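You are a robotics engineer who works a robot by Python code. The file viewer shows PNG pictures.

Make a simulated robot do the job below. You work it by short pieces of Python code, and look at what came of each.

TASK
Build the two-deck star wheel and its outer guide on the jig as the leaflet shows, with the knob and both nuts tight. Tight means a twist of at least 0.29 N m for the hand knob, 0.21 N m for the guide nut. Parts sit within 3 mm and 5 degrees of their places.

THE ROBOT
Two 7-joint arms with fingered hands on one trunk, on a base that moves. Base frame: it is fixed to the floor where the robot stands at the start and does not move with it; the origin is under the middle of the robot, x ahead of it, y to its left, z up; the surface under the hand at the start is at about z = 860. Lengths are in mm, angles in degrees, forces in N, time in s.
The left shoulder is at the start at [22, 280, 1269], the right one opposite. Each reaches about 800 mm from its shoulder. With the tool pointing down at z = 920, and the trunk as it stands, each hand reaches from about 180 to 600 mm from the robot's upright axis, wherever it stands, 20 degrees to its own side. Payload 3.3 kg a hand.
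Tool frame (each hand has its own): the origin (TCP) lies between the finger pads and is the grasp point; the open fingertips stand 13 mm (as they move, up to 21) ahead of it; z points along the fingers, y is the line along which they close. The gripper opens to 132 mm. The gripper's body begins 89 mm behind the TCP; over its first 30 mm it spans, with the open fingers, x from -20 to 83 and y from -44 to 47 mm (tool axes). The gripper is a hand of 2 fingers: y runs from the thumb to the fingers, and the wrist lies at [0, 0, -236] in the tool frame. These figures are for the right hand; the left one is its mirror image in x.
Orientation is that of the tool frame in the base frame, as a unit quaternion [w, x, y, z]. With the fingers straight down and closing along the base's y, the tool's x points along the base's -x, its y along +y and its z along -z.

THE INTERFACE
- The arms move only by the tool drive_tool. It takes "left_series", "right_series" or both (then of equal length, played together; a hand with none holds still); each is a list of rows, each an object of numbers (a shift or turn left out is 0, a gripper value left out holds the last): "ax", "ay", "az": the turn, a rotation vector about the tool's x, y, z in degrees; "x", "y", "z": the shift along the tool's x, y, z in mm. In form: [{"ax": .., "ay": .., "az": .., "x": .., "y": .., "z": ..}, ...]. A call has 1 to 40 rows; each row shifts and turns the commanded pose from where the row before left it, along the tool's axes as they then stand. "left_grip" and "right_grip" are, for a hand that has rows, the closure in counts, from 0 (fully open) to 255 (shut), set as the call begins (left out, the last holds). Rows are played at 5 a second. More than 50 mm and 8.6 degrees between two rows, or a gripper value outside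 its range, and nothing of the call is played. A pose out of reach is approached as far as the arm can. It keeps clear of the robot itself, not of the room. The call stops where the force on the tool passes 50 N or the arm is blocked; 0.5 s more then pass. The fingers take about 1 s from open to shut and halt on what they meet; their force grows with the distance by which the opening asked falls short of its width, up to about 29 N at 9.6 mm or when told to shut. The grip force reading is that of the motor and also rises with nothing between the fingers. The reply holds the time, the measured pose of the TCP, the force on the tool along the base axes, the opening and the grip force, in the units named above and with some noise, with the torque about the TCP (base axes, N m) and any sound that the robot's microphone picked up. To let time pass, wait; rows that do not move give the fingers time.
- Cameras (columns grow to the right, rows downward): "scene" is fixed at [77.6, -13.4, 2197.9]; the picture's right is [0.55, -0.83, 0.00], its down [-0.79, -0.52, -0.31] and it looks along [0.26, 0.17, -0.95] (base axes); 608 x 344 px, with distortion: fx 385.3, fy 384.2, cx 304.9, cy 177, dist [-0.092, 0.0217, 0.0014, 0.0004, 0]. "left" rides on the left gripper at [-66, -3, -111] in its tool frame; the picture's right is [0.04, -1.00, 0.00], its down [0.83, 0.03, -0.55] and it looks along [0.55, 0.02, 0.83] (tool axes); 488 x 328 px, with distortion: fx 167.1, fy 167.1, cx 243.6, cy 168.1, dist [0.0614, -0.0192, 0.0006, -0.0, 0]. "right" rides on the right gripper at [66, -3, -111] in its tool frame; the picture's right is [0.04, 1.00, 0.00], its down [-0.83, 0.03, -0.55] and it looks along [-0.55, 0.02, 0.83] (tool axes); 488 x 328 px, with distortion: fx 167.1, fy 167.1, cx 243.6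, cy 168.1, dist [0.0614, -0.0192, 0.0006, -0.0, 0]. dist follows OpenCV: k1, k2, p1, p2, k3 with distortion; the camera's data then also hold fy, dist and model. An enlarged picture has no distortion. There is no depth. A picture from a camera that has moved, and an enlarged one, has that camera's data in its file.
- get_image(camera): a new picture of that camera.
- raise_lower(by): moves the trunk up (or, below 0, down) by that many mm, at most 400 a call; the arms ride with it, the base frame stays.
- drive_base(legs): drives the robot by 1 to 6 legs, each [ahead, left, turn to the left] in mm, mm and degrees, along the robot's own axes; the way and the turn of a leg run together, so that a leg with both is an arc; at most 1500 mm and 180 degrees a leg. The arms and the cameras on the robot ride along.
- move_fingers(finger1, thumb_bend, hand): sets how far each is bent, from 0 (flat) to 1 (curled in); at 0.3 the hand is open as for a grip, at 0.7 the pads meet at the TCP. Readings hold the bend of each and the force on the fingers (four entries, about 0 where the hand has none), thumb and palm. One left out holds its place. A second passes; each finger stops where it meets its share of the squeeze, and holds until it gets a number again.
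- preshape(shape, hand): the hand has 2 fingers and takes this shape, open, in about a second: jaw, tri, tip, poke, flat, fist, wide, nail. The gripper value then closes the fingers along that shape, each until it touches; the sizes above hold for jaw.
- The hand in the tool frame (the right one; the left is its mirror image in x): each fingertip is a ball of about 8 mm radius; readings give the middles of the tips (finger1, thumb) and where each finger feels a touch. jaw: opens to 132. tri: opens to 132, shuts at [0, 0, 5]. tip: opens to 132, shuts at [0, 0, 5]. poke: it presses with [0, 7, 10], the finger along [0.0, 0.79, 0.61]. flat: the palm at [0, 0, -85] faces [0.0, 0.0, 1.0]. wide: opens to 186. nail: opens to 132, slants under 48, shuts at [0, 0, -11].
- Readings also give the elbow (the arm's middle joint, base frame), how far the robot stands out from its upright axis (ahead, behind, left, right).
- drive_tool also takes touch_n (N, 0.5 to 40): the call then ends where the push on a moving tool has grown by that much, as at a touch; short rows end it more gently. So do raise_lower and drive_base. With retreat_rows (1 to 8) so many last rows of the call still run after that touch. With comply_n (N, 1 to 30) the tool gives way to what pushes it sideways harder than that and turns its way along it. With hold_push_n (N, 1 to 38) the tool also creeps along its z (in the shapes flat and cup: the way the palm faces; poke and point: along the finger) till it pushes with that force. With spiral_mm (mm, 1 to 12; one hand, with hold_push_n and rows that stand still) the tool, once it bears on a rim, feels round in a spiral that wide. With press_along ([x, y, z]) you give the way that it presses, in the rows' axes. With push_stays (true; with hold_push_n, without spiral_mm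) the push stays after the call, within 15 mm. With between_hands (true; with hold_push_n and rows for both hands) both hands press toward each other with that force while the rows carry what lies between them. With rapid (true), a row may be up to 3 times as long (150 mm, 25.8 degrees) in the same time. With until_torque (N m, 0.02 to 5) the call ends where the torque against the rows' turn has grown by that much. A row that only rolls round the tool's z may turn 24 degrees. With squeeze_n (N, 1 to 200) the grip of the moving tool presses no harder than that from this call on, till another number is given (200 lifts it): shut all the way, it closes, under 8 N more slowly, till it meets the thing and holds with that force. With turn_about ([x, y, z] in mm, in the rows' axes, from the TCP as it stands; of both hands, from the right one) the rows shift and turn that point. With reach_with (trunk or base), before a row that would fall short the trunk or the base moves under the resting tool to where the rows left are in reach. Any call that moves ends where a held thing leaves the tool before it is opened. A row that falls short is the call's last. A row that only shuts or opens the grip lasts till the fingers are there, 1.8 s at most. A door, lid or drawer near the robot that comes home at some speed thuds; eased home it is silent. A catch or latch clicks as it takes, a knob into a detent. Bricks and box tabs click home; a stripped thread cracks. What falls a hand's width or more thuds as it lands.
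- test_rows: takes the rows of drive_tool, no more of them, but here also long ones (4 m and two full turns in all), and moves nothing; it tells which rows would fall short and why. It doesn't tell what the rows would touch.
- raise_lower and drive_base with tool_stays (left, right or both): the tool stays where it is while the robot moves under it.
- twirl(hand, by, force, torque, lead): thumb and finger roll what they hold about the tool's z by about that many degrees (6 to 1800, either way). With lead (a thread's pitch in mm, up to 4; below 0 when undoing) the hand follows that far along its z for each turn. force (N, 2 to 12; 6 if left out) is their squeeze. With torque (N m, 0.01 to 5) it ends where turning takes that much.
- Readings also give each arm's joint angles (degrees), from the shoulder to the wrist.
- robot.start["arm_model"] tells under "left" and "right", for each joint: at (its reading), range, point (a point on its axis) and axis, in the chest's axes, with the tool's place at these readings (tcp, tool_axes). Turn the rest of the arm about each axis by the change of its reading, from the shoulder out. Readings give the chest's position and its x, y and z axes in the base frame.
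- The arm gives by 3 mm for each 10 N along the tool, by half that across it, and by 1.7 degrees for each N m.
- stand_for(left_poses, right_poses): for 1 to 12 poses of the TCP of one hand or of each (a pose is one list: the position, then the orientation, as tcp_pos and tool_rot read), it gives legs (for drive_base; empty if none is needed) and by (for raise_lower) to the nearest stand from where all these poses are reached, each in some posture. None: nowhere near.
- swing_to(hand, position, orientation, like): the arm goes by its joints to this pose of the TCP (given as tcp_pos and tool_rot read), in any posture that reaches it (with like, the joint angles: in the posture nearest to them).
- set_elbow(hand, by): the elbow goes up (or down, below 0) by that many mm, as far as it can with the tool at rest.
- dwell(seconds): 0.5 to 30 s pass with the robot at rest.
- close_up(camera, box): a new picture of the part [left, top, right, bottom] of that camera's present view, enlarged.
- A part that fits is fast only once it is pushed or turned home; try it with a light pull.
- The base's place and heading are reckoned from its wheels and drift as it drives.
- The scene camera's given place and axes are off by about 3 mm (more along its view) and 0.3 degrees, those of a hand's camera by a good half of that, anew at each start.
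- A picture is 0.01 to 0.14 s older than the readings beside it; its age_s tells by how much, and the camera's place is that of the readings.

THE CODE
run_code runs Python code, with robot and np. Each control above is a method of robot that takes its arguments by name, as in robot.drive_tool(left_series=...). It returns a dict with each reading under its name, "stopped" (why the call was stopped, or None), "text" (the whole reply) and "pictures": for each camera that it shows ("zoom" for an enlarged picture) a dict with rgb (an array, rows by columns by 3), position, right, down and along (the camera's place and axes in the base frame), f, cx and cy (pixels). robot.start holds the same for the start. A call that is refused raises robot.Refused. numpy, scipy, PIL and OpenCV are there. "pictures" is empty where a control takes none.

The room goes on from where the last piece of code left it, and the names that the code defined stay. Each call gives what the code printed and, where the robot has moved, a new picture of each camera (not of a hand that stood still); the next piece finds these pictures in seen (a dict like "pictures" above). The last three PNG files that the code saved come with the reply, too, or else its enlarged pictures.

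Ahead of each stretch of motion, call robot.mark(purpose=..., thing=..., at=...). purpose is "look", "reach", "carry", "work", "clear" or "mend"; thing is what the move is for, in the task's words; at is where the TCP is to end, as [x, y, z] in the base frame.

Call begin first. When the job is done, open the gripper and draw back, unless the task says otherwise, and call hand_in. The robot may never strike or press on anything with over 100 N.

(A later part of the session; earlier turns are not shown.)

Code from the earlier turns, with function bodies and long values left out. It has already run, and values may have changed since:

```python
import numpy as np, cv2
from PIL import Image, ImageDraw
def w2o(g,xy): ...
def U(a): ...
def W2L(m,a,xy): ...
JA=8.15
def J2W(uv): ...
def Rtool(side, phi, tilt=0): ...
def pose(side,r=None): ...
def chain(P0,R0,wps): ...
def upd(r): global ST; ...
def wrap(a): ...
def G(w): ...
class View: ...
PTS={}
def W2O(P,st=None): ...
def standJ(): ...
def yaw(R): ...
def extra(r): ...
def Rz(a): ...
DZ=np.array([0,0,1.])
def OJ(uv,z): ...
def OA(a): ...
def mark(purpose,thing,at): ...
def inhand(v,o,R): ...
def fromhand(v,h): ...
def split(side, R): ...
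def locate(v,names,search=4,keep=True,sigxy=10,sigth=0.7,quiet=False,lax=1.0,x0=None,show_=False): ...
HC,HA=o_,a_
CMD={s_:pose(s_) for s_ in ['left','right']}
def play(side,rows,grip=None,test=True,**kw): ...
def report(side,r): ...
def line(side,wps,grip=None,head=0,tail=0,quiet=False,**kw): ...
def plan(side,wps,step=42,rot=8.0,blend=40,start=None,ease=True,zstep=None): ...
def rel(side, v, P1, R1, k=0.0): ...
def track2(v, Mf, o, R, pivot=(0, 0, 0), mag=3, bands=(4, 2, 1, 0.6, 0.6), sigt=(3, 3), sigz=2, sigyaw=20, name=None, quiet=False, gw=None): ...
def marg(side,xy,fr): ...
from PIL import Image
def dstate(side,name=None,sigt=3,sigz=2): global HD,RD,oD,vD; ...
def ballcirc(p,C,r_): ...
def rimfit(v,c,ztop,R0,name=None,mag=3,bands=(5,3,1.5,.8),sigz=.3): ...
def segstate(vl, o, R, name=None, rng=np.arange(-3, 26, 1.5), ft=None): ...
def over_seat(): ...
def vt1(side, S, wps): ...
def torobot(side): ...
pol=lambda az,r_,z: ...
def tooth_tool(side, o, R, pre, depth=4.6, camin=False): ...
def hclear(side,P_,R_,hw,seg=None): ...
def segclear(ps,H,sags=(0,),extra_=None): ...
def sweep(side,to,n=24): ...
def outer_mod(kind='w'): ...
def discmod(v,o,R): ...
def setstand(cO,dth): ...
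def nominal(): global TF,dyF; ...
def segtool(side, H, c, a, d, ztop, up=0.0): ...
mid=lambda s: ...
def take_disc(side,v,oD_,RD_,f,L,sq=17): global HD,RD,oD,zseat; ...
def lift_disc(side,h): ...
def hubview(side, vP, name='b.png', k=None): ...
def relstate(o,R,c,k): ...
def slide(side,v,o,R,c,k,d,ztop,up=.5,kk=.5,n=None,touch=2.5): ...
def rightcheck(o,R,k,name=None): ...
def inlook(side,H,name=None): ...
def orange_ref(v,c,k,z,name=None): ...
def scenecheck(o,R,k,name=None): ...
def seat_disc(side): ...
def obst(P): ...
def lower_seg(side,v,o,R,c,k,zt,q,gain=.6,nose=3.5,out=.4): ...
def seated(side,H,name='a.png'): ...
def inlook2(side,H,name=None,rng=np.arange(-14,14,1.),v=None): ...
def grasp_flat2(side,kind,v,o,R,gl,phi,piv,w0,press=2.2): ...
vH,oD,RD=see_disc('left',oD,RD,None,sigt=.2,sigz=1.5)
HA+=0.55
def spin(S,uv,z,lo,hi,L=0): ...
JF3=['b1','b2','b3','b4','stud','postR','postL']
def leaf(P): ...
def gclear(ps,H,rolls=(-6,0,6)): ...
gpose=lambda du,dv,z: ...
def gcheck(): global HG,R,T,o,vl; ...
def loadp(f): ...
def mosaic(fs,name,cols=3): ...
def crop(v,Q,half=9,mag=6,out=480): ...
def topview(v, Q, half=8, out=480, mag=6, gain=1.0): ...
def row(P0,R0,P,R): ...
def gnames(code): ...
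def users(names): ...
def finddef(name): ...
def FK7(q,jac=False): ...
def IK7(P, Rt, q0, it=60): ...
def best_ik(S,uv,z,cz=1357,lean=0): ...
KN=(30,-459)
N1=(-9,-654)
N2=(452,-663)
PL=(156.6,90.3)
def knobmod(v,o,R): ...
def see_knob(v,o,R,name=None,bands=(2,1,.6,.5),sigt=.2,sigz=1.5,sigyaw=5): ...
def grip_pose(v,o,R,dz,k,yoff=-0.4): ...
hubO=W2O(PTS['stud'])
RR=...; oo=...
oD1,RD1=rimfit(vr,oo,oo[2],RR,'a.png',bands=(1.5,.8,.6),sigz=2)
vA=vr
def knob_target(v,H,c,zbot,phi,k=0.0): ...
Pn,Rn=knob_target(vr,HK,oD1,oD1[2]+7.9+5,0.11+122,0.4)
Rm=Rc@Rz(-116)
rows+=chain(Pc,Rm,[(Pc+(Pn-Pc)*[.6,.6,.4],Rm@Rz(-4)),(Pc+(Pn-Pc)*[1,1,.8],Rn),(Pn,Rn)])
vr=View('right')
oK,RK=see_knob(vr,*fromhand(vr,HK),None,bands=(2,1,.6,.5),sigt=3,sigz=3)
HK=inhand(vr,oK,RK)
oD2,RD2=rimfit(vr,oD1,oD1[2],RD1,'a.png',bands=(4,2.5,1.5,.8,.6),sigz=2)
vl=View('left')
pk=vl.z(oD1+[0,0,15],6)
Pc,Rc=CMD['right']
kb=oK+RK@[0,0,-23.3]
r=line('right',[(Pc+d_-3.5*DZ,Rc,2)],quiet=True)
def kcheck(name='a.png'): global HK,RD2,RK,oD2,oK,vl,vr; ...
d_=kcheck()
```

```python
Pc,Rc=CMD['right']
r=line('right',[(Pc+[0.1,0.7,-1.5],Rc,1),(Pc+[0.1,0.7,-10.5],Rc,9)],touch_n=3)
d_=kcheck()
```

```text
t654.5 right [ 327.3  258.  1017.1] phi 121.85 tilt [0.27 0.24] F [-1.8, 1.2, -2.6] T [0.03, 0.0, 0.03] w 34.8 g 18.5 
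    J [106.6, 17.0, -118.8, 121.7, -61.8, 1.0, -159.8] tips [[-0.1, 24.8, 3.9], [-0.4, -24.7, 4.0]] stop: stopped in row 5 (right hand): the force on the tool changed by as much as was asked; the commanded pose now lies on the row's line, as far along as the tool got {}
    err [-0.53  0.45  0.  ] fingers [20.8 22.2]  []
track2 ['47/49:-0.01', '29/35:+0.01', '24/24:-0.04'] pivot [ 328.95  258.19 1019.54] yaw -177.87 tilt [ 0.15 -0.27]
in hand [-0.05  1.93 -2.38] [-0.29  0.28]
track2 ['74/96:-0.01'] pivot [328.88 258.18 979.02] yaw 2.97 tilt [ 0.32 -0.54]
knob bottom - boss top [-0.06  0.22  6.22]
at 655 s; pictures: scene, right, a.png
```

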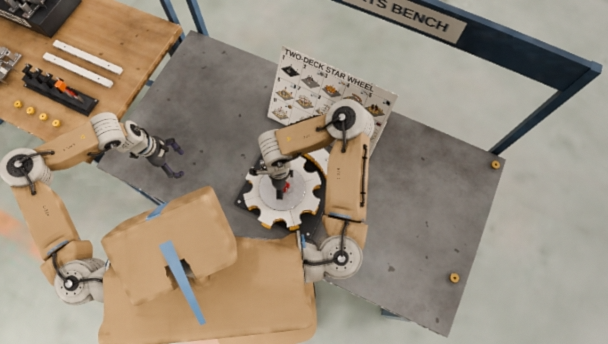

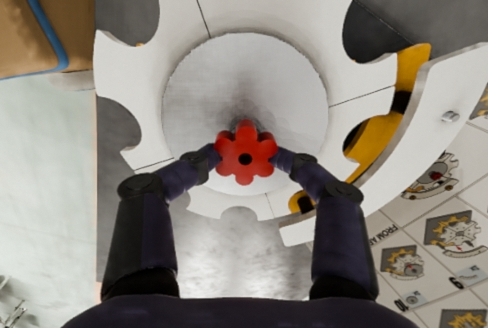

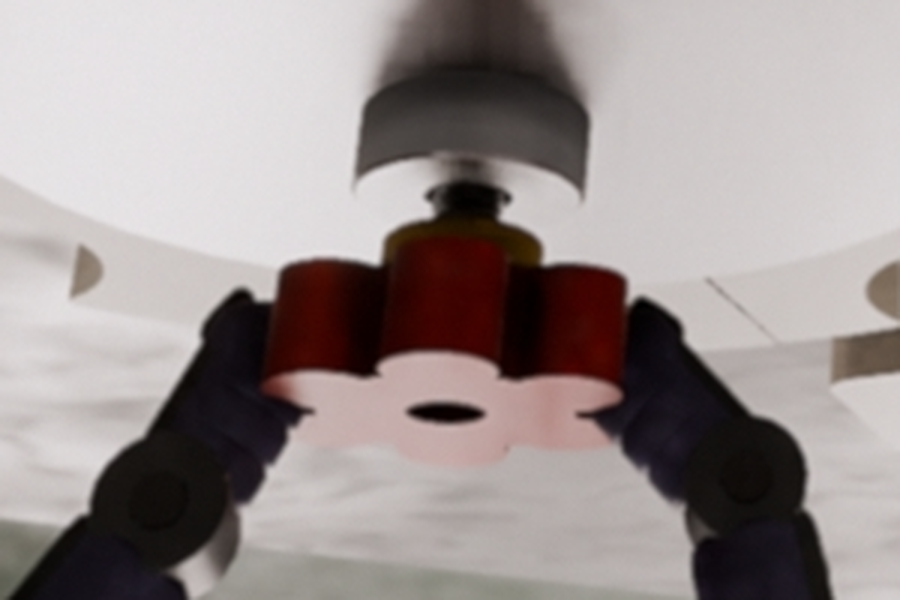

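```python
mark('work','hand knob',pose('right')[0]-0.5*DZ)
def twist(rows,about_=(0,0,0),push=2.0,tq=0.2,grip=None,**kw):
    if any(abs(a)>1e-6 for a in about_): kw['turn_about']=[float(a) for a in about_]
    if push: kw['hold_push_n']=push
    if tq: kw['until_torque']=tq
    if grip is not None: kw['right_grip']=grip
    r=upd(robot.drive_tool(right_series=rows,**kw)); CMD['right']=pose('right'); report('right',r); return r
r=twist([dict(az=a) for a in [4,8]+[8.4]*12+[7.2]],about_=(0,1.5,0))
d_=kcheck()
```

```text
t658.0 right [ 329.9  260.  1015.2] phi 1.83 tilt [ 0.23 -0.34] F [-1.3, -0.6, 3.3] T [-0.01, 0.01, 0.07] w 35.6 g 17.1 
    J [99.1, 19.6, -109.1, 119.8, -72.2, -0.6, -41.8] tips [[-0.1, 24.8, 3.9], [-0.4, -24.7, 4.0]] stop: None {}
    err [0. 0. 0.] fingers [20.2 19.5]  []
track2 ['46/49:-0.01', '28/35:+0.01', '24/24:-0.04'] pivot [ 329.03  258.12 1018.17] yaw 62.16 tilt [-0.5   0.02]
in hand [-0.09  1.84 -2.77] [-0.27  0.26]
track2 ['75/96:-0.01'] pivot [328.62 258.17 977.87] yaw 2.84 tilt [ 0.11 -0.43]
knob bottom - boss top [0.58 0.02 6.01]
at 658 s; pictures: scene, right, a.png
```

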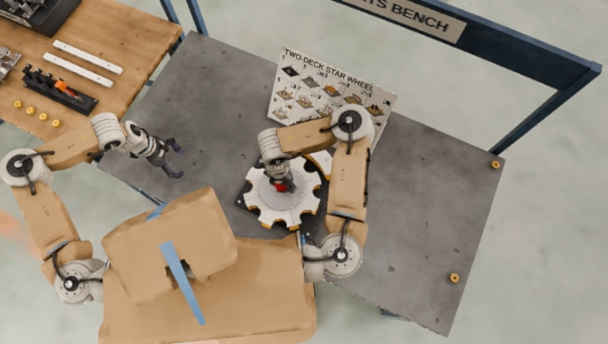

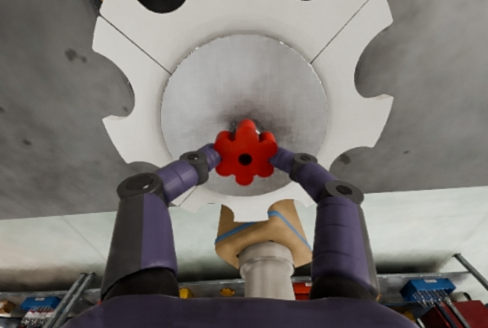

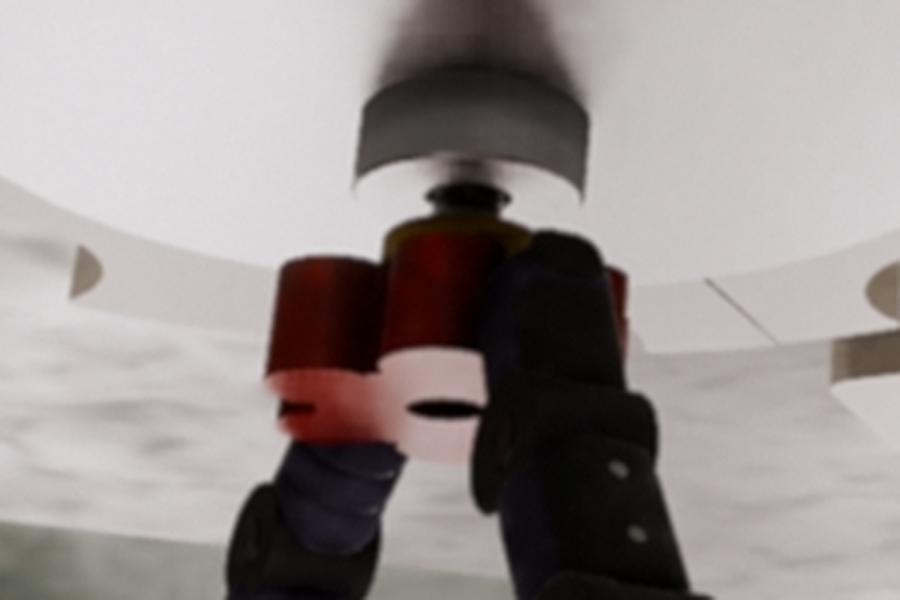

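```python
try:
    r=twist([dict(az=a) for a in [12]+[22]*8+[10]],about_=(0,1.5,0))
except robot.Refused as e:
    print(e); r=twist([dict(az=a) for a in [5]+[8.5]*22+[6]],about_=(0,1.5,0))
d_=kcheck()
```

```text
t660.5 right [ 328.8  257.2 1013.4] phi 164.02 tilt [ 0.1  -0.13] F [-1.8, 0.1, 1.6] T [-0.04, 0.01, 0.02] w 34.8 g 17.8 
    J [89.2, 22.0, -96.0, 119.3, -84.9, -4.1, 154.4] tips [[-0.1, 24.8, 3.9], [-0.4, -24.7, 4.0]] stop: None {}
    err [0. 0. 0.] fingers [23.5 23.3]  []
track2 ['45/49:-0.03', '27/35:+0.01', '24/24:-0.04'] pivot [ 329.01  258.89 1016.71] yaw -135.72 tilt [0.37 0.03]
in hand [-0.05  1.92 -2.57] [-0.47  0.07]
track2 ['63/96:+0.00'] pivot [329.26 259.12 977.21] yaw 2.56 tilt [ 0.16 -0.22]
knob bottom - boss top [-0.43 -0.2   5.2 ]
at 661 s; pictures: scene, right, a.png
```

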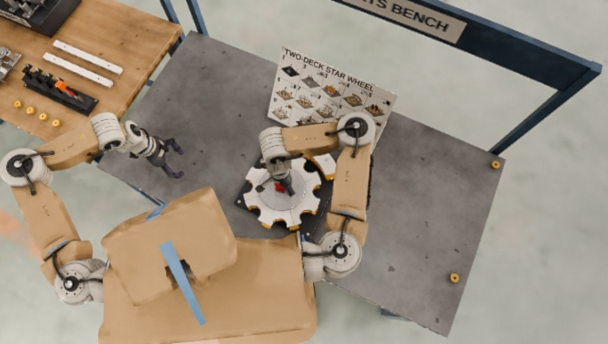

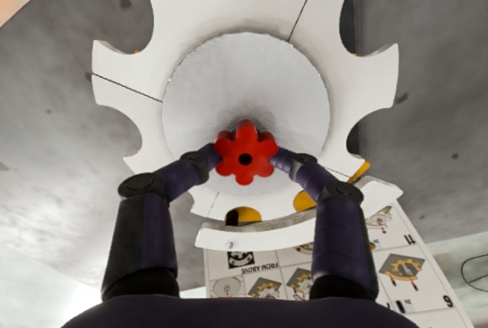

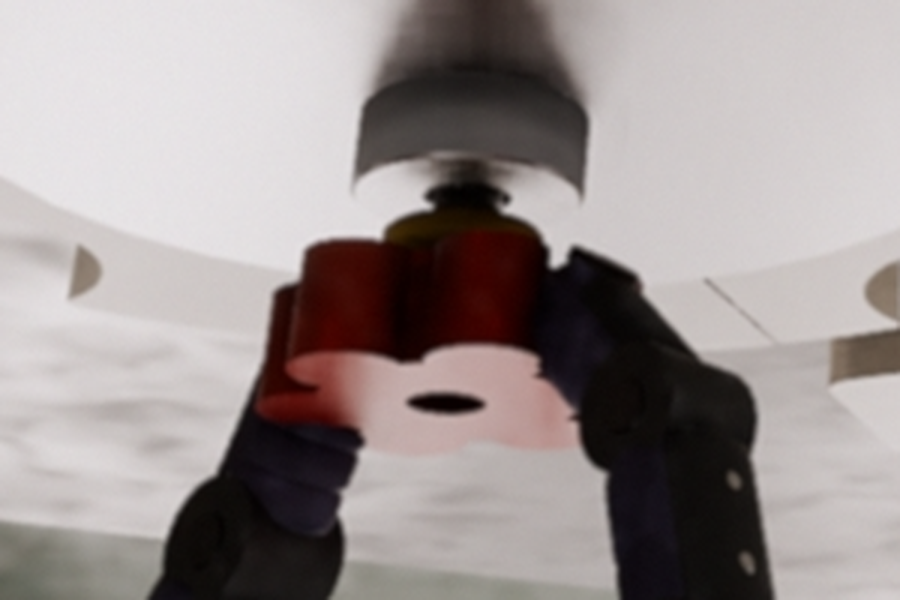

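```python
CY=0.45
def rolls(total,mx=23.5):
    s=np.sign(total); a=abs(total); n=int(np.ceil(a/mx+1)); w=np.ones(n); w[0]=w[-1]=.5; return [dict(az=float(s*a*x/w.sum())) for x in w]
def kback(ang=300):
    global vr,oK,RK,HK
    d=HK[0]; rows=[dict(x=0.),dict(x=float(d[0]),y=float(d[1]-CY))]+rolls(-ang)
    r=upd(robot.drive_tool(right_series=rows,right_grip=G(61))); CMD['right']=pose('right'); report('right',r)
    vr=View('right'); oK,RK=see_knob(vr,oK,RK,None,bands=(3,1.5,.8,.5),sigt=1,sigz=3); d=vr.R.T@(oK-vr.P); da=(split('right',vr.R)[0]-yaw(RK)+30)%60-30
    print('knob in tool',d,'turn to valley',da); return d,da
d_,da_=kback()
assert abs(da_)<10 and np.abs(d_[:2]).max()<4
r=upd(robot.drive_tool(right_series=[dict(x=float(d_[0]*.8),y=float((d_[1]-CY)*.8),z=float(d_[2]+2.5)*.8,az=float(da_))]+[dict(x=0.)]*2,right_grip=255,squeeze_n=20)); CMD['right']=pose('right'); report('right',r)
vr=View('right'); HK=inhand(vr,oK,RK); d_=kcheck()
```

```text
t665.0 right [ 328.2  259.8 1013.6] phi 104.38 tilt [-0.02  0.16] F [-0.3, -0.5, 0.2] T [-0.01, 0.03, -0.01] w 61.9 g 0.0 
    J [110.9, 14.6, -125.1, 121.9, -54.7, 2.1, -141.3] tips [[0.2, 38.2, 5.9], [-0.1, -40.2, 4.7]] stop: None {}
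    err [0. 0. 0.] fingers [0.1 0. ]  []
track2 ['50/50:-0.00', '31/34:+0.03', '24/24:-0.04'] pivot [ 329.03  259.02 1017.08] yaw -135.76 tilt [ 0.21 -0.17]
knob in tool [-0.02  0.99 -3.89] turn to valley 0.09157500785886441
t666.1 right [ 328.1  258.2 1013.7] phi 104.06 tilt [0.05 0.25] F [-1.0, 0.4, 0.6] T [-0.05, -0.02, 0.03] w 36.6 g 3.1 
    J [111.0, 14.8, -125.0, 122.0, -54.8, 2.3, -141.2] tips [[-0.1, 27.2, 5.9], [-0.2, -27.8, 5.1]] stop: None {}
    err [0. 0. 0.] fingers [1.1 1.6] [0.02, 0.23, 0.38] []
track2 ['51/51:-0.01', '33/33:+0.00', '24/24:-0.04'] pivot [ 328.46  258.38 1016.69] yaw -135.73 tilt [ 0.12 -0.46]
in hand [ 0.57  0.57 -2.69] [-0.24  0.11]
track2 ['73/96:-0.01'] pivot [328.1  258.62 977.23] yaw 2.15 tilt [ 0.08 -0.11]
knob bottom - boss top [ 0.3  -0.04  5.17]
at 666 s; pictures: scene, right, a.png
```

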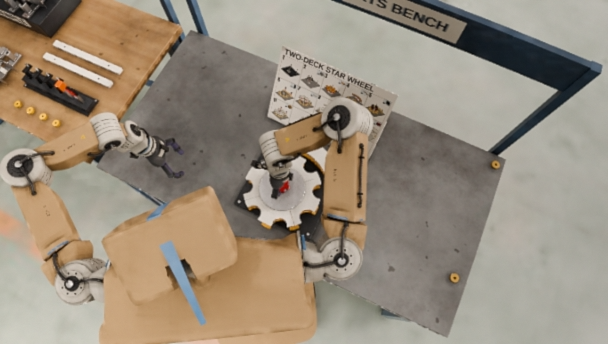

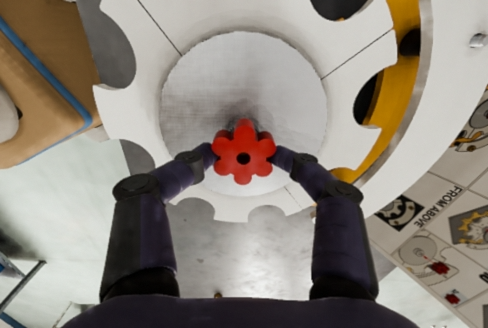

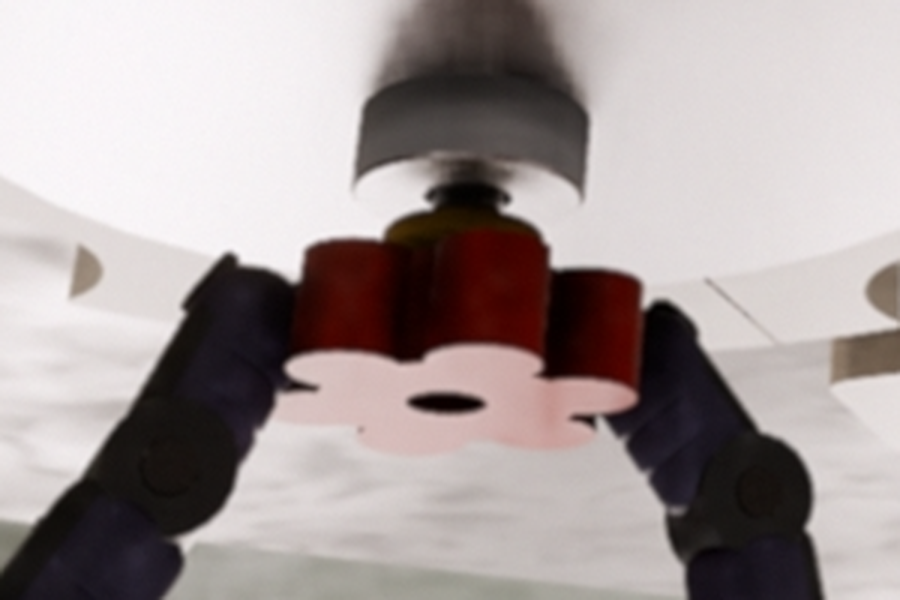

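```python
mark('work','hand knob',pose('right')[0]-3.7*DZ)
def kgrip(d,da,n=2,sq=20):
    global vr,HK
    r=upd(robot.drive_tool(right_series=[dict(x=float(d[0]*.7),y=float((d[1]-CY)*.7),z=float(d[2]+2.5)*.7,az=float(da))]+[dict(x=0.)]*n,right_grip=255,squeeze_n=sq)); CMD['right']=pose('right')
    vr=View('right'); o_,R_=see_knob(vr,oK,RK,None,bands=(2,1,.6,.5),sigt=1,sigz=3); HK=inhand(vr,o_,R_); print('gripped',HK[0],r['right_gripper_width'],r['right_grip_force'],r['right_force'])
for i in range(3):
    r=twist(rolls(300),tq=0.15)
    d_=kcheck()
    if r['stopped'] or np.linalg.norm(r['right_force'])>8 or d_[2]<1.0: break
    d_,da_=kback()
    if not(abs(da_)<10 and np.abs(d_[:2]).max()<4): break
    kgrip(d_,da_)
```

```text
t669.3 right [ 328.7  258.6 1011.9] phi 163.68 tilt [0.03 0.23] F [-2.4, 0.7, 3.7] T [-0.02, 0.01, 0.06] w 35.6 g 19.9 
    J [92.0, 21.8, -99.9, 119.5, -81.1, -3.4, 154.8] tips [[0.0, 23.2, 5.1], [0.7, -25.3, 4.0]] stop: None {}
    err [0. 0. 0.] fingers [20.3 21.1]  []
track2 ['47/51:-0.01', '29/33:+0.03', '24/24:-0.03'] pivot [ 328.88  259.03 1015.51] yaw -76.01 tilt [ 0.5  -0.32]
in hand [ 0.19  0.72 -3.79] [-0.56  0.05]
track2 ['60/96:-0.00'] pivot [329.   259.54 977.09] yaw 2.05 tilt [ 0.19 -0.11]
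knob bottom - boss top [-0.36 -0.36  4.12]
t674.5 right [ 330.5  258.6 1010.7] phi 104.22 tilt [ 0.34 -0.12] F [-0.1, -0.3, 1.0] T [0.0, -0.02, -0.01] w 62.4 g 0.1 
    J [109.9, 14.8, -124.1, 121.3, -56.3, 2.1, -141.5] tips [[0.2, 38.3, 4.4], [-0.2, -39.4, 4.1]] stop: None {}
    err [0. 0. 0.] fingers [0. 0.]  []
track2 ['50/50:-0.00', '31/34:-0.00', '24/24:-0.04'] pivot [ 329.55  258.02 1015.38] yaw -76.58 tilt [ 0.06 -0.11]
knob in tool [ 0.11 -0.37 -4.59] turn to valley 0.7610352314146667
track2 ['51/51:-0.01', '30/33:+0.01', '24/24:-0.04'] pivot [ 328.83  258.14 1016.56] yaw -76.64 tilt [ 0.12 -0.42]
gripped [-0.16  0.6  -3.8 ] 40.3 0.1 [0.1, -0.1, 0.0]
t678.8 right [ 329.2  259.2 1009.5] phi 163.20 tilt [ 0.11 -0.02] F [-1.4, 0.2, 0.7] T [0.03, -0.01, 0.05] w 36.5 g 20.0 
    J [91.2, 21.6, -99.0, 119.2, -82.1, -3.6, 155.3] tips [[0.2, 24.9, 3.8], [0.8, -25.1, 4.2]] stop: None {}
    err [0. 0. 0.] fingers [20.4 20.2]  []
track2 ['49/50:-0.03', '29/34:+0.02', '24/24:-0.04'] pivot [ 329.11  259.03 1014.41] yaw -16.94 tilt [ 0.55 -0.18]
in hand [ 0.06  0.81 -4.61] [-0.68 -0.02]
track2 ['58/96:-0.01'] pivot [329.29 259.45 977.24] yaw 2.40 tilt [ 0.21 -0.04]
knob bottom - boss top [-0.44 -0.34  2.87]
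t683.2 right [ 329.7  259.4 1008.8] phi 103.40 tilt [ 0.18 -0.14] F [0.6, 0.4, -0.5] T [-0.01, -0.01, 0.02] w 61.1 g 0.2 
    J [109.1, 14.4, -124.2, 120.6, -56.2, 1.6, -141.1] tips [[0.5, 37.8, 4.9], [0.7, -38.8, 3.9]] stop: None {}
    err [0. 0. 0.] fingers [0.1 0. ]  []
track2 ['50/50:-0.00', '31/34:+0.00', '24/24:-0.04'] pivot [ 329.82  257.86 1014.78] yaw -16.94 tilt [ 0.12 -0.16]
knob in tool [-1.48 -0.21 -5.75] turn to valley 0.36978131010369
track2 ['51/51:-0.01', '31/33:+0.04', '24/24:-0.04'] pivot [ 328.51  259.12 1014.44] yaw -17.00 tilt [ 0.07 -0.42]
gripped [ 0.16  0.39 -3.1 ] 40.0 0.1 [-1.9, 0.2, 0.3]
t687.6 right [ 327.9  258.6 1008.9] phi 162.75 tilt [-0.13 -0.1 ] F [-2.3, -1.6, 3.4] T [0.02, 0.03, 0.05] w 35.8 g 19.7 
    J [90.5, 21.8, -98.8, 118.7, -82.1, -4.1, 155.1] tips [[0.3, 23.8, 5.0], [-0.9, -25.6, 3.8]] stop: None {}
    err [0. 0. 0.] fingers [20.  20.6]  []
track2 ['49/51:-0.01', '30/33:+0.03', '24/24:-0.04'] pivot [ 328.14  258.8  1013.59] yaw 43.48 tilt [ 0.51 -0.08]
in hand [-0.06  0.25 -4.12] [-0.39  0.02]
track2 ['57/96:-0.01'] pivot [328.29 259.13 977.67] yaw 2.74 tilt [0.14 0.01]
knob bottom - boss top [-0.38 -0.29  1.61]
t692.1 right [ 330.2  256.6 1009.6] phi 103.07 tilt [ 0.25 -0.05] F [0.0, 0.0, 0.2] T [-0.02, -0.01, 0.02] w 61.6 g 0.0 
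    J [108.8, 15.1, -123.9, 120.9, -56.7, 1.4, -141.0] tips [[-0.2, 38.7, 5.2], [0.1, -39.0, 4.0]] stop: None {}
    err [0. 0. 0.] fingers [0.  0.1]  []
track2 ['51/51:-0.01', '29/33:+0.03', '24/24:-0.04'] pivot [ 329.08  257.3  1013.57] yaw 43.43 tilt [ 0.04 -0.12]
knob in tool [ 0.42 -0.97 -4.42] turn to valley -0.38612296902789467
track2 ['51/51:-0.00', '29/33:+0.04', '24/24:-0.04'] pivot [ 329.33  258.48 1013.88] yaw 43.50 tilt [ 0.06 -0.49]
gripped [ 0.26  0.39 -3.61] 40.0 0.2 [-0.9, 0.9, -0.5]
at 693 s; pictures: scene, right, a.png
```

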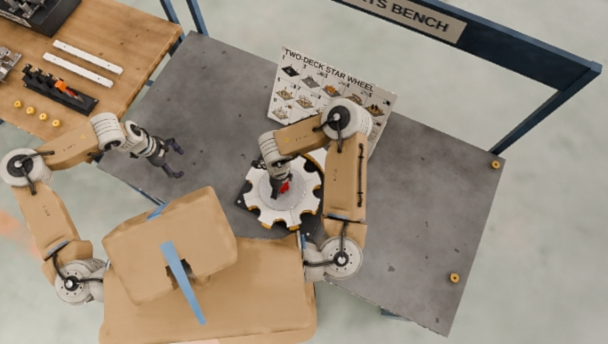

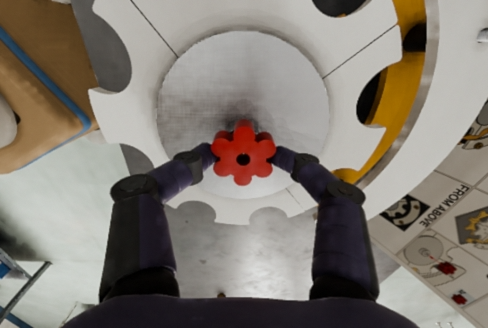

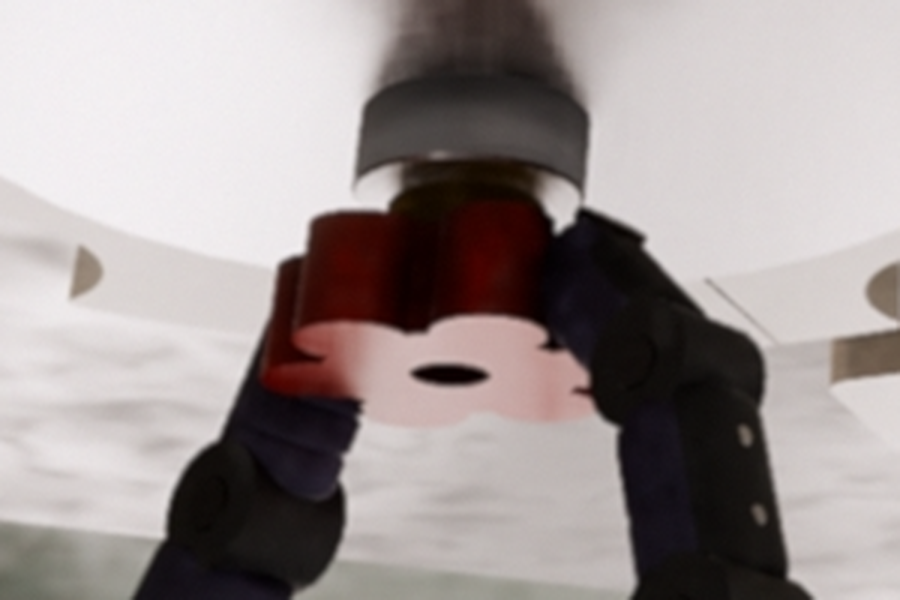

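```python
mark('work','hand knob',pose('right')[0]-1.3*DZ)
r=twist([dict(az=a) for a in [10]+[20]*7+[12]*12+[6]],tq=0.12); print(r['text'][-300:])
d_=kcheck()
```

```text
t697.7 right [ 328.6  259.2 1008.1] phi 178.05 tilt [-0.   -0.11] F [-2.2, -0.4, 0.7] T [0.03, -0.02, -0.22] w 35.9 g 20.1 
    J [90.7, 21.6, -99.4, 118.7, -81.8, -4.1, 139.9] tips [[-0.2, 25.1, 4.6], [0.7, -26.1, 3.8]] stop: stopped in row 21 (right hand): the torque grew by the amount asked; the commanded pose is now the measured one {}
    err [0. 0. 0.] fingers [20.9 20.3]  []
-6.1, 179.1, 41.3]
stands out: [473.0, 306.0, 483.0, 418.0]
chest position: [-4.0, 184.9, 1349.0]
chest axes: [[0.7522, 0.6589, -0.0066], [-0.6589, 0.7522, -0.0006], [0.0045, 0.0048, 1.0]]
stopped in row 21 (right hand): the torque grew by the amount asked; the commanded pose is now the measured one
track2 ['49/50:-0.03', '29/34:+0.00', '24/24:-0.04'] pivot [ 328.07  259.22 1012.4 ] yaw 117.63 tilt [0.49 0.01]
in hand [ 0.14  0.78 -4.44] [-0.48 -0.11]
track2 ['57/96:-0.01'] pivot [328.31 259.72 977.63] yaw 2.59 tilt [0.18 0.06]
knob bottom - boss top [-0.47 -0.52  0.47]
at 698 s; pictures: scene, right, a.png
```

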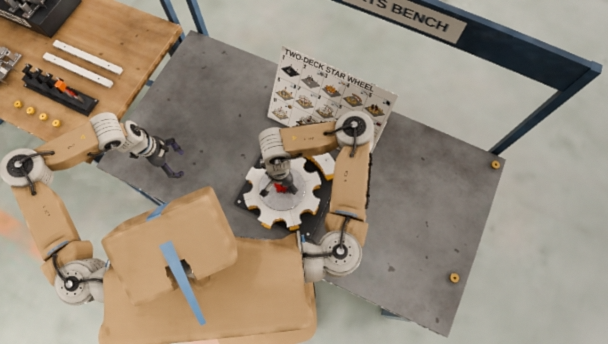

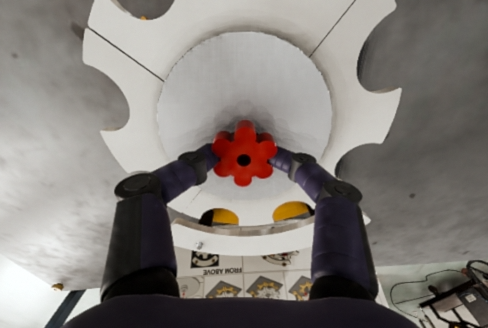

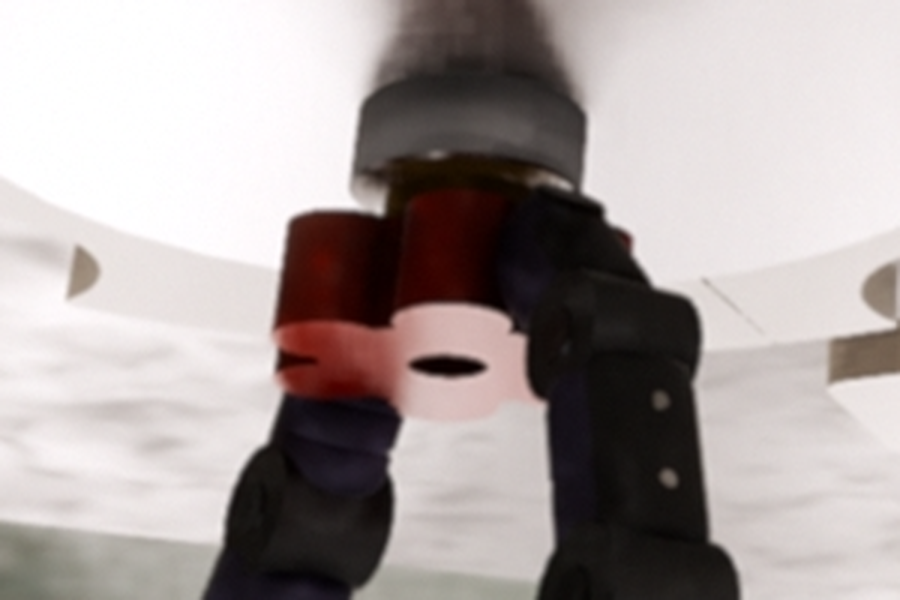

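```python
def tq_now(n=6):
    L=[]
    for i in range(n):
        r=robot.get_image(camera='right')
        if 'right_torque' in r: L.append(r['right_torque'][2])
    return (np.mean(L),np.std(L)) if L else None
print(tq_now())
def tighten(goal,stepd=2.5,nmax=8,first=None):
    for i in range(nmax):
        a=first if (i==0 and first) else stepd
        r=upd(robot.drive_tool(right_series=[dict(az=a/2)]*2,until_torque=0.5)); CMD['right']=pose('right'); t_=tq_now(); tz=t_[0] if t_ else r['right_torque'][2]
        v_=View('right',n=2); print('phi %.2f J7 %.1f'%(split('right',v_.R)[0],r['right_joint angles'][6]),'T',r['right_torque'],t_,'F',r['right_force'],'w',r['right_gripper_width'],r['stopped'],extra(r))
        yield v_,tz
        if tz>=goal or r['stopped'] or r['right_joint angles'][6]>166: return
for v_,tz in tighten(0.38,2.5,6,first=4):
    o_,R_=track2(v_,knobmod,*fromhand(v_,HK),mag=4,sigt=(1,1),sigz=2,sigyaw=10,bands=(3,1.5,.6,.5),gw=[1,.3,2],quiet=True); print('   knob yaw %.2f'%yaw(R_))
```

```text
None
phi 174.75 J7 143.6 T [0.01, -0.01, 0.24] None F [1.9, -0.3, 0.3] w 35.7 None []
   knob yaw 115.74
phi 172.30 J7 146.1 T [0.05, -0.02, 0.26] None F [-0.4, 1.5, -0.7] w 35.7 None []
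   knob yaw 113.44
phi 170.09 J7 148.6 T [0.06, -0.01, 0.34] None F [-0.9, 1.3, -0.1] w 35.7 None []
   knob yaw 111.30
phi 167.45 J7 151.3 T [0.08, -0.01, 0.4] None F [-2.6, 2.1, 0.6] w 35.7 None []
   knob yaw 108.73
at 701 s; pictures: scene, right, 5985_zoom.png, 5995_zoom.png, 6005_zoom.png
```

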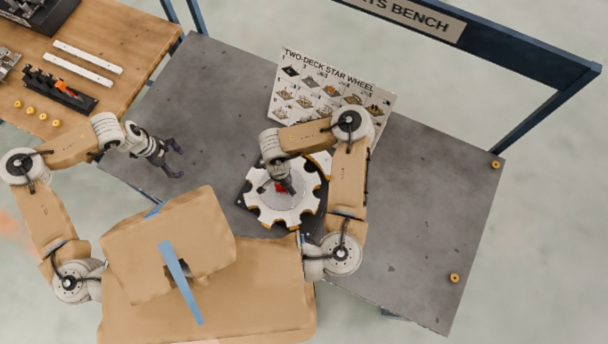

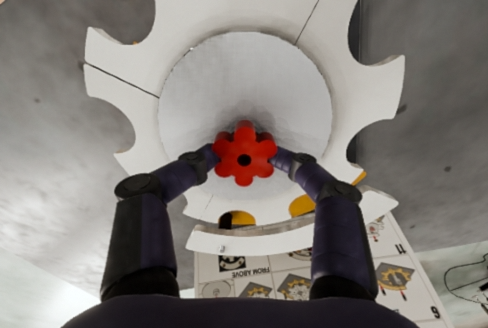

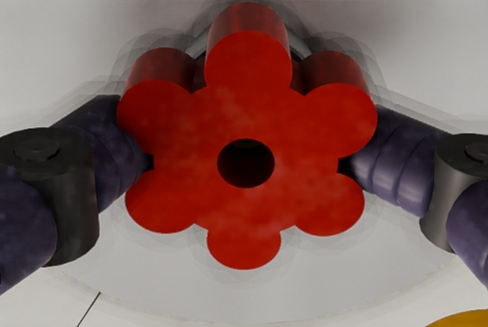

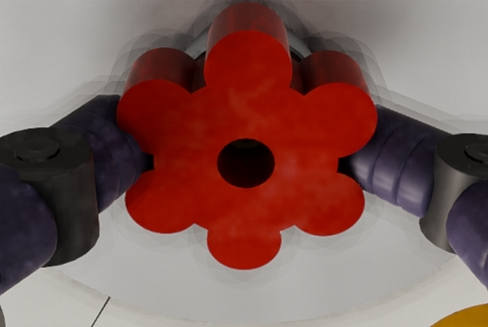

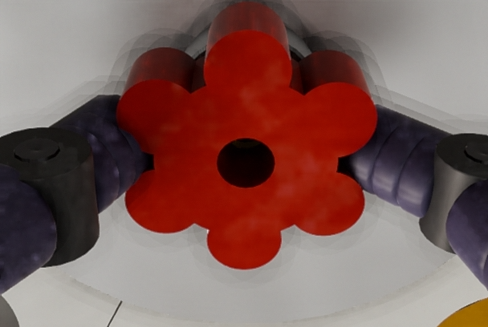

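```python
for v_,tz in tighten(0.4,2.5,1): pass
r=upd(robot.dwell(seconds=0.5)); print(r['right_torque'],r['right_force'])
d_=kcheck('b.png')
sv=View('scene'); ps_=[sv.z(np.r_[HC+d,971],5) for d in [(70,70),(70,-70),(-70,70),(-70,-70),(0,0)]]; img,g=mosaic(ps_,HC[0],HC[1],971.2,170,0.38); im=Image.fromarray(img); dr=ImageDraw.Draw(im)
for k in range(4):
    for a0 in(0,45):
        q=w2o(g,np.array([HC+r_*U(HA+a0+90*k) for r_ in(135,165)])); dr.line([tuple(q[0]),tuple(q[1])],fill=(255,0,0) if a0 else (0,0,255))
im.save('a.png')
```

```text
phi 165.07 J7 153.6 T [0.12, 0.02, 0.41] None F [-1.7, 2.4, -0.4] w 35.7 None []
[0.07, -0.01, 0.41] [-2.5, 2.2, -0.4]
track2 ['49/51:-0.01', '30/33:+0.01', '24/24:-0.04'] pivot [ 328.53  258.88 1012.31] yaw 106.41 tilt [ 0.43 -0.07]
in hand [ 0.1   1.08 -4.2 ] [-0.31 -0.05]
track2 ['61/96:-0.00'] pivot [328.78 259.32 977.45] yaw 1.83 tilt [0.16 0.12]
knob bottom - boss top [-0.46 -0.43  0.56]
at 703 s; pictures: scene, b.png, a.png
```

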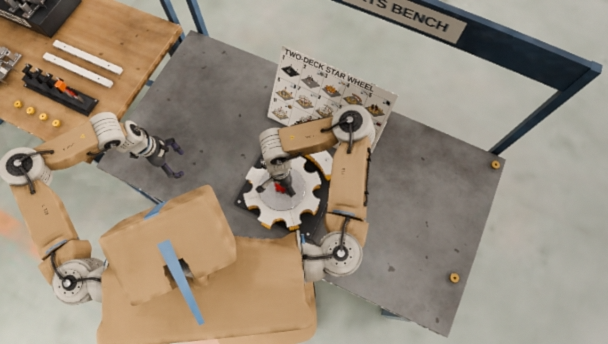

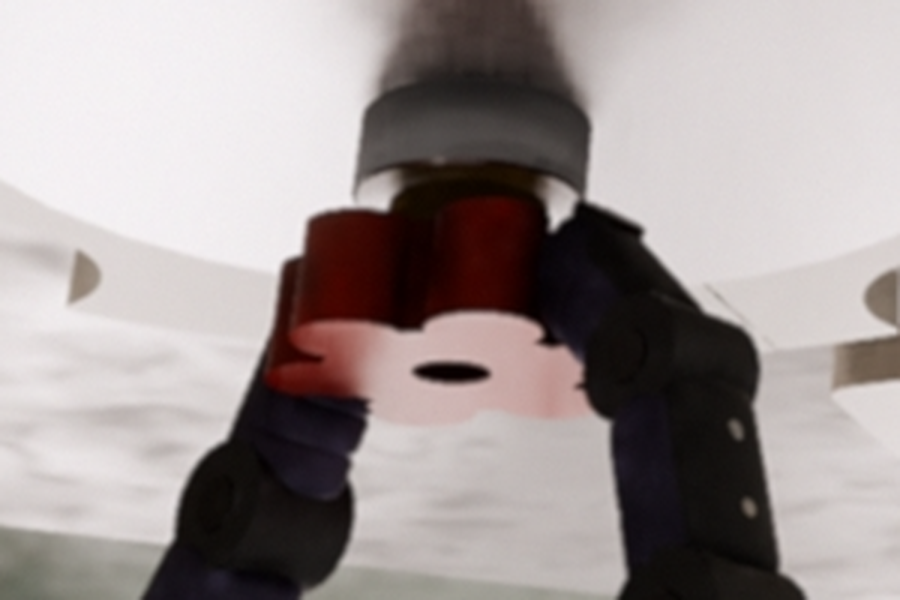

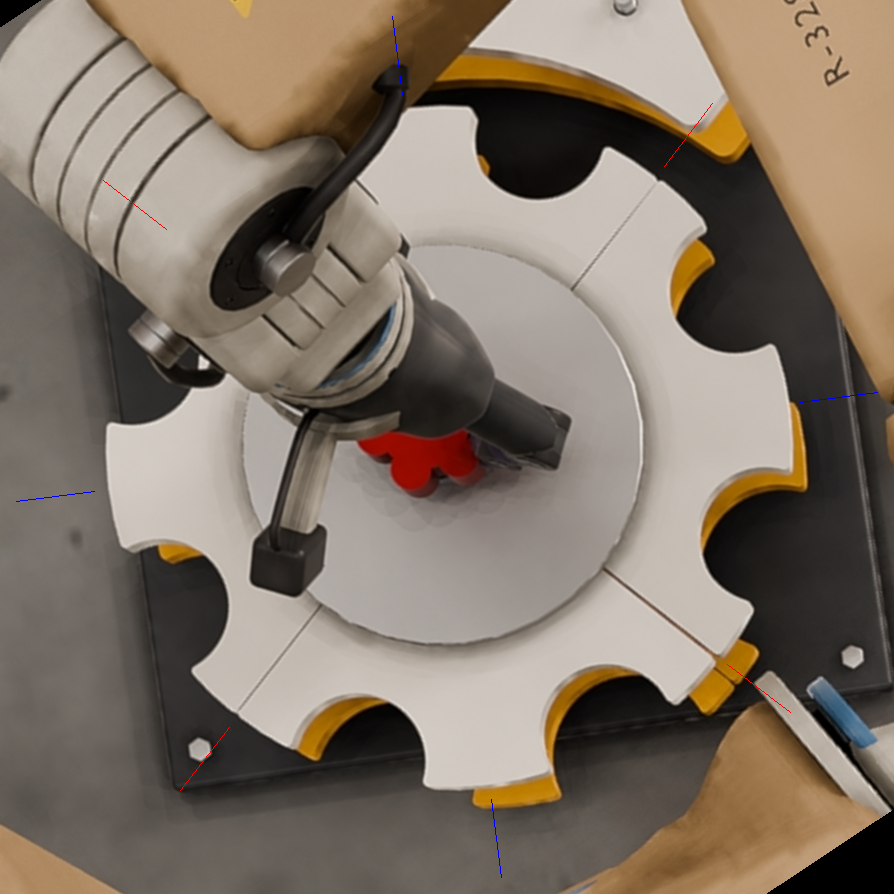

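```python
hub_=oD2.copy(); kn_=np.array([432.0,-188.7]); a_pred=OJ(KN,0)[:2]-W2O(PTS['stud'])[:2]; a_obs=kn_-hub_[:2]
dth=np.degrees(np.arctan2(*a_obs[::-1])-np.arctan2(*a_pred[::-1])); print(dth,np.linalg.norm(a_pred),np.linalg.norm(a_obs))
setstand(hub_,dth); nominal(); print(standJ(),W2O(PTS['stud']))
T2,dy2=locate(vr,JF3,search=4,keep=False,sigxy=5,sigth=1)
sv=View('scene'); ims=[]
for uv in(N1,N2):
    Q=np.r_[J2W(uv),874.4]; ims.append(topview(sv,Q,half=40,out=480))
Image.fromarray(np.hstack(ims)).save('a.png')
S_=standJ(); xyN=W2L(S_[:2],S_[2],np.array(N1,float)); print(xyN,[(fj,marg('right',xyN,fj-S_[2])) for fj in(-150,-120,-90,-60)])
xyP=W2L(S_[:2],S_[2],np.array(PL,float)); print(xyP,[(fj,marg('right',xyP,fj-S_[2])) for fj in(-30,0,30,60,90)])
```

```text
0.8934626882206559 459.64470057476774 459.76943264412427
[-344.4   -26.67   32.19] [328.85 259.4  997.29]
located NOTHING shift [0. 0. 0. 0. 0. 0.]
[ -50.39 -709.57] [(-150, (np.float64(30.65936329409783), np.float64(-99.56508720778353), np.float64(435.6306920648773))), (-120, (np.float64(60.65936329409783), np.float64(-99.56508720778353), np.float64(435.6306920648773))), (-90, (np.float64(90.65936329409783), np.float64(-99.56508720778353), np.float64(435.6306920648773))), (-60, (np.float64(120.65936329409783), np.float64(-99.56508720778353), np.float64(435.6306920648773)))]
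[ 486.29 -167.93] [(-30, (np.float64(53.45153214552013), np.float64(13.5705075882339), np.float64(477.6270513479086))), (0, (np.float64(83.4515321455201), np.float64(13.5705075882339), np.float64(477.6270513479086))), (30, (np.float64(113.4515321455201), np.float64(13.5705075882339), np.float64(477.6270513479086))), (60, (np.float64(143.45153214552016), np.float64(13.5705075882339), np.float64(477.6270513479086))), (90, (np.float64(173.45153214552016), np.float64(13.5705075882339), np.float64(477.6270513479086)))]
at 703 s; pictures: a.png
```

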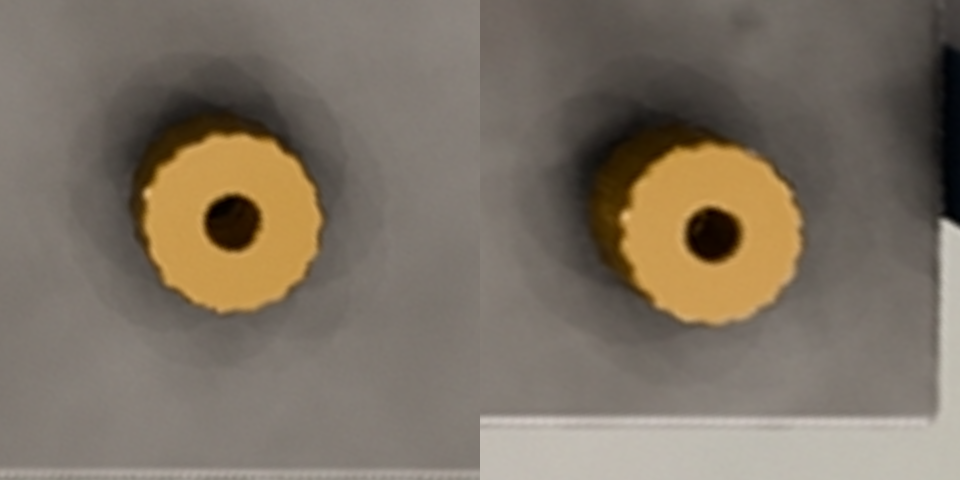

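```python
Pc,Rc=CMD['right']; f0_=split('right',Rc)[0]; f0_=f0_-360 if f0_>0 else f0_; fN=OA(JA-70)
wps=[(Pc+[0,0,45],f0_+4,(0,0)),(OJ((95,-120),1045),f0_+35,(0,0)),(OJ((125,-300),1015),f0_+70,(0,0)),(OJ((75,-520),965),f0_+110,(0,0)),(OJ(N1,950),fN-3,(0,0)),(OJ(N1,906),fN,(0,0))]
ps,st=plan('right',wps,step=44,rot=8,blend=35,start=CMD['right'],zstep=24); rows=[dict(x=0.)]*2+chain(*st,ps); print(len(rows),f0_,fN)
print([np.round(np.r_[p_[0]-Pc,wrap(split('right',p_[1])[0]-f0_)],1).tolist() for p_ in ps[:6]])
print(robot.test_rows(right_series=rows)['text'][:300])
```

```text
25 -194.94466077678064 -60.892706472129014
[[0.0, 0.0, 7.0, 0.6], [0.0, -0.0, 23.4, 2.1], [13.6, -12.1, 42.3, 7.5], [41.8, -37.1, 42.0, 15.3], [70.5, -62.6, 40.0, 23.1], [98.6, -88.6, 37.8, 30.9]]
every row is in reach
right fingertips at the last pose, as now bent (base frame): [[396.0, -400.0, 901.0], [440.0, -376.0, 902.0]]
at 703 s; pictures: scene
```

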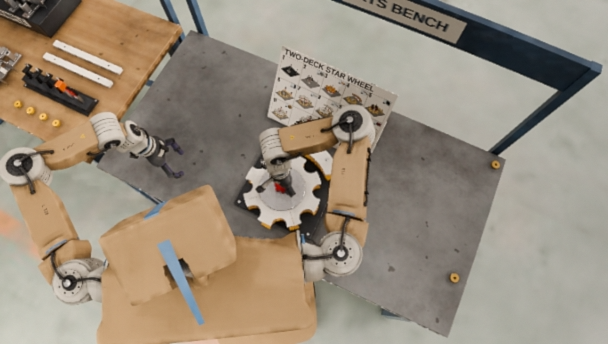

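```python
mark('clear','hand knob',Pc+[0,0,42])
mark('reach','guide nut',OJ(N1,906))
r=play('right',rows,grip=G(52)); report('right',r)
vr=View('right'); Qn=OJ(N1,874.4); pk=vr.z(Qn,5); Image.fromarray(pk['rgb']).resize((976,656),Image.LANCZOS).save('b.png')
Image.fromarray(topview(vr,Qn,half=26,out=780,mag=5)).save('a.png')
```

```text
t709.7 right [ 420.7 -390.   904.9] phi -61.59 tilt [ 0.26 -0.02] F [-0.6, -0.5, -0.2] T [-0.01, 0.01, 0.0] w 52.6 g 0.1 
    J [84.3, 116.1, -137.1, 68.7, -39.8, 19.2, -116.6] tips [[-0.5, 34.5, 4.8], [0.3, -34.0, 4.2]] stop: None {}
    err [-3.67 -2.77 -1.1 ] fingers [0.1 0. ]  []
at 710 s; pictures: scene, right, b.png, a.png
```

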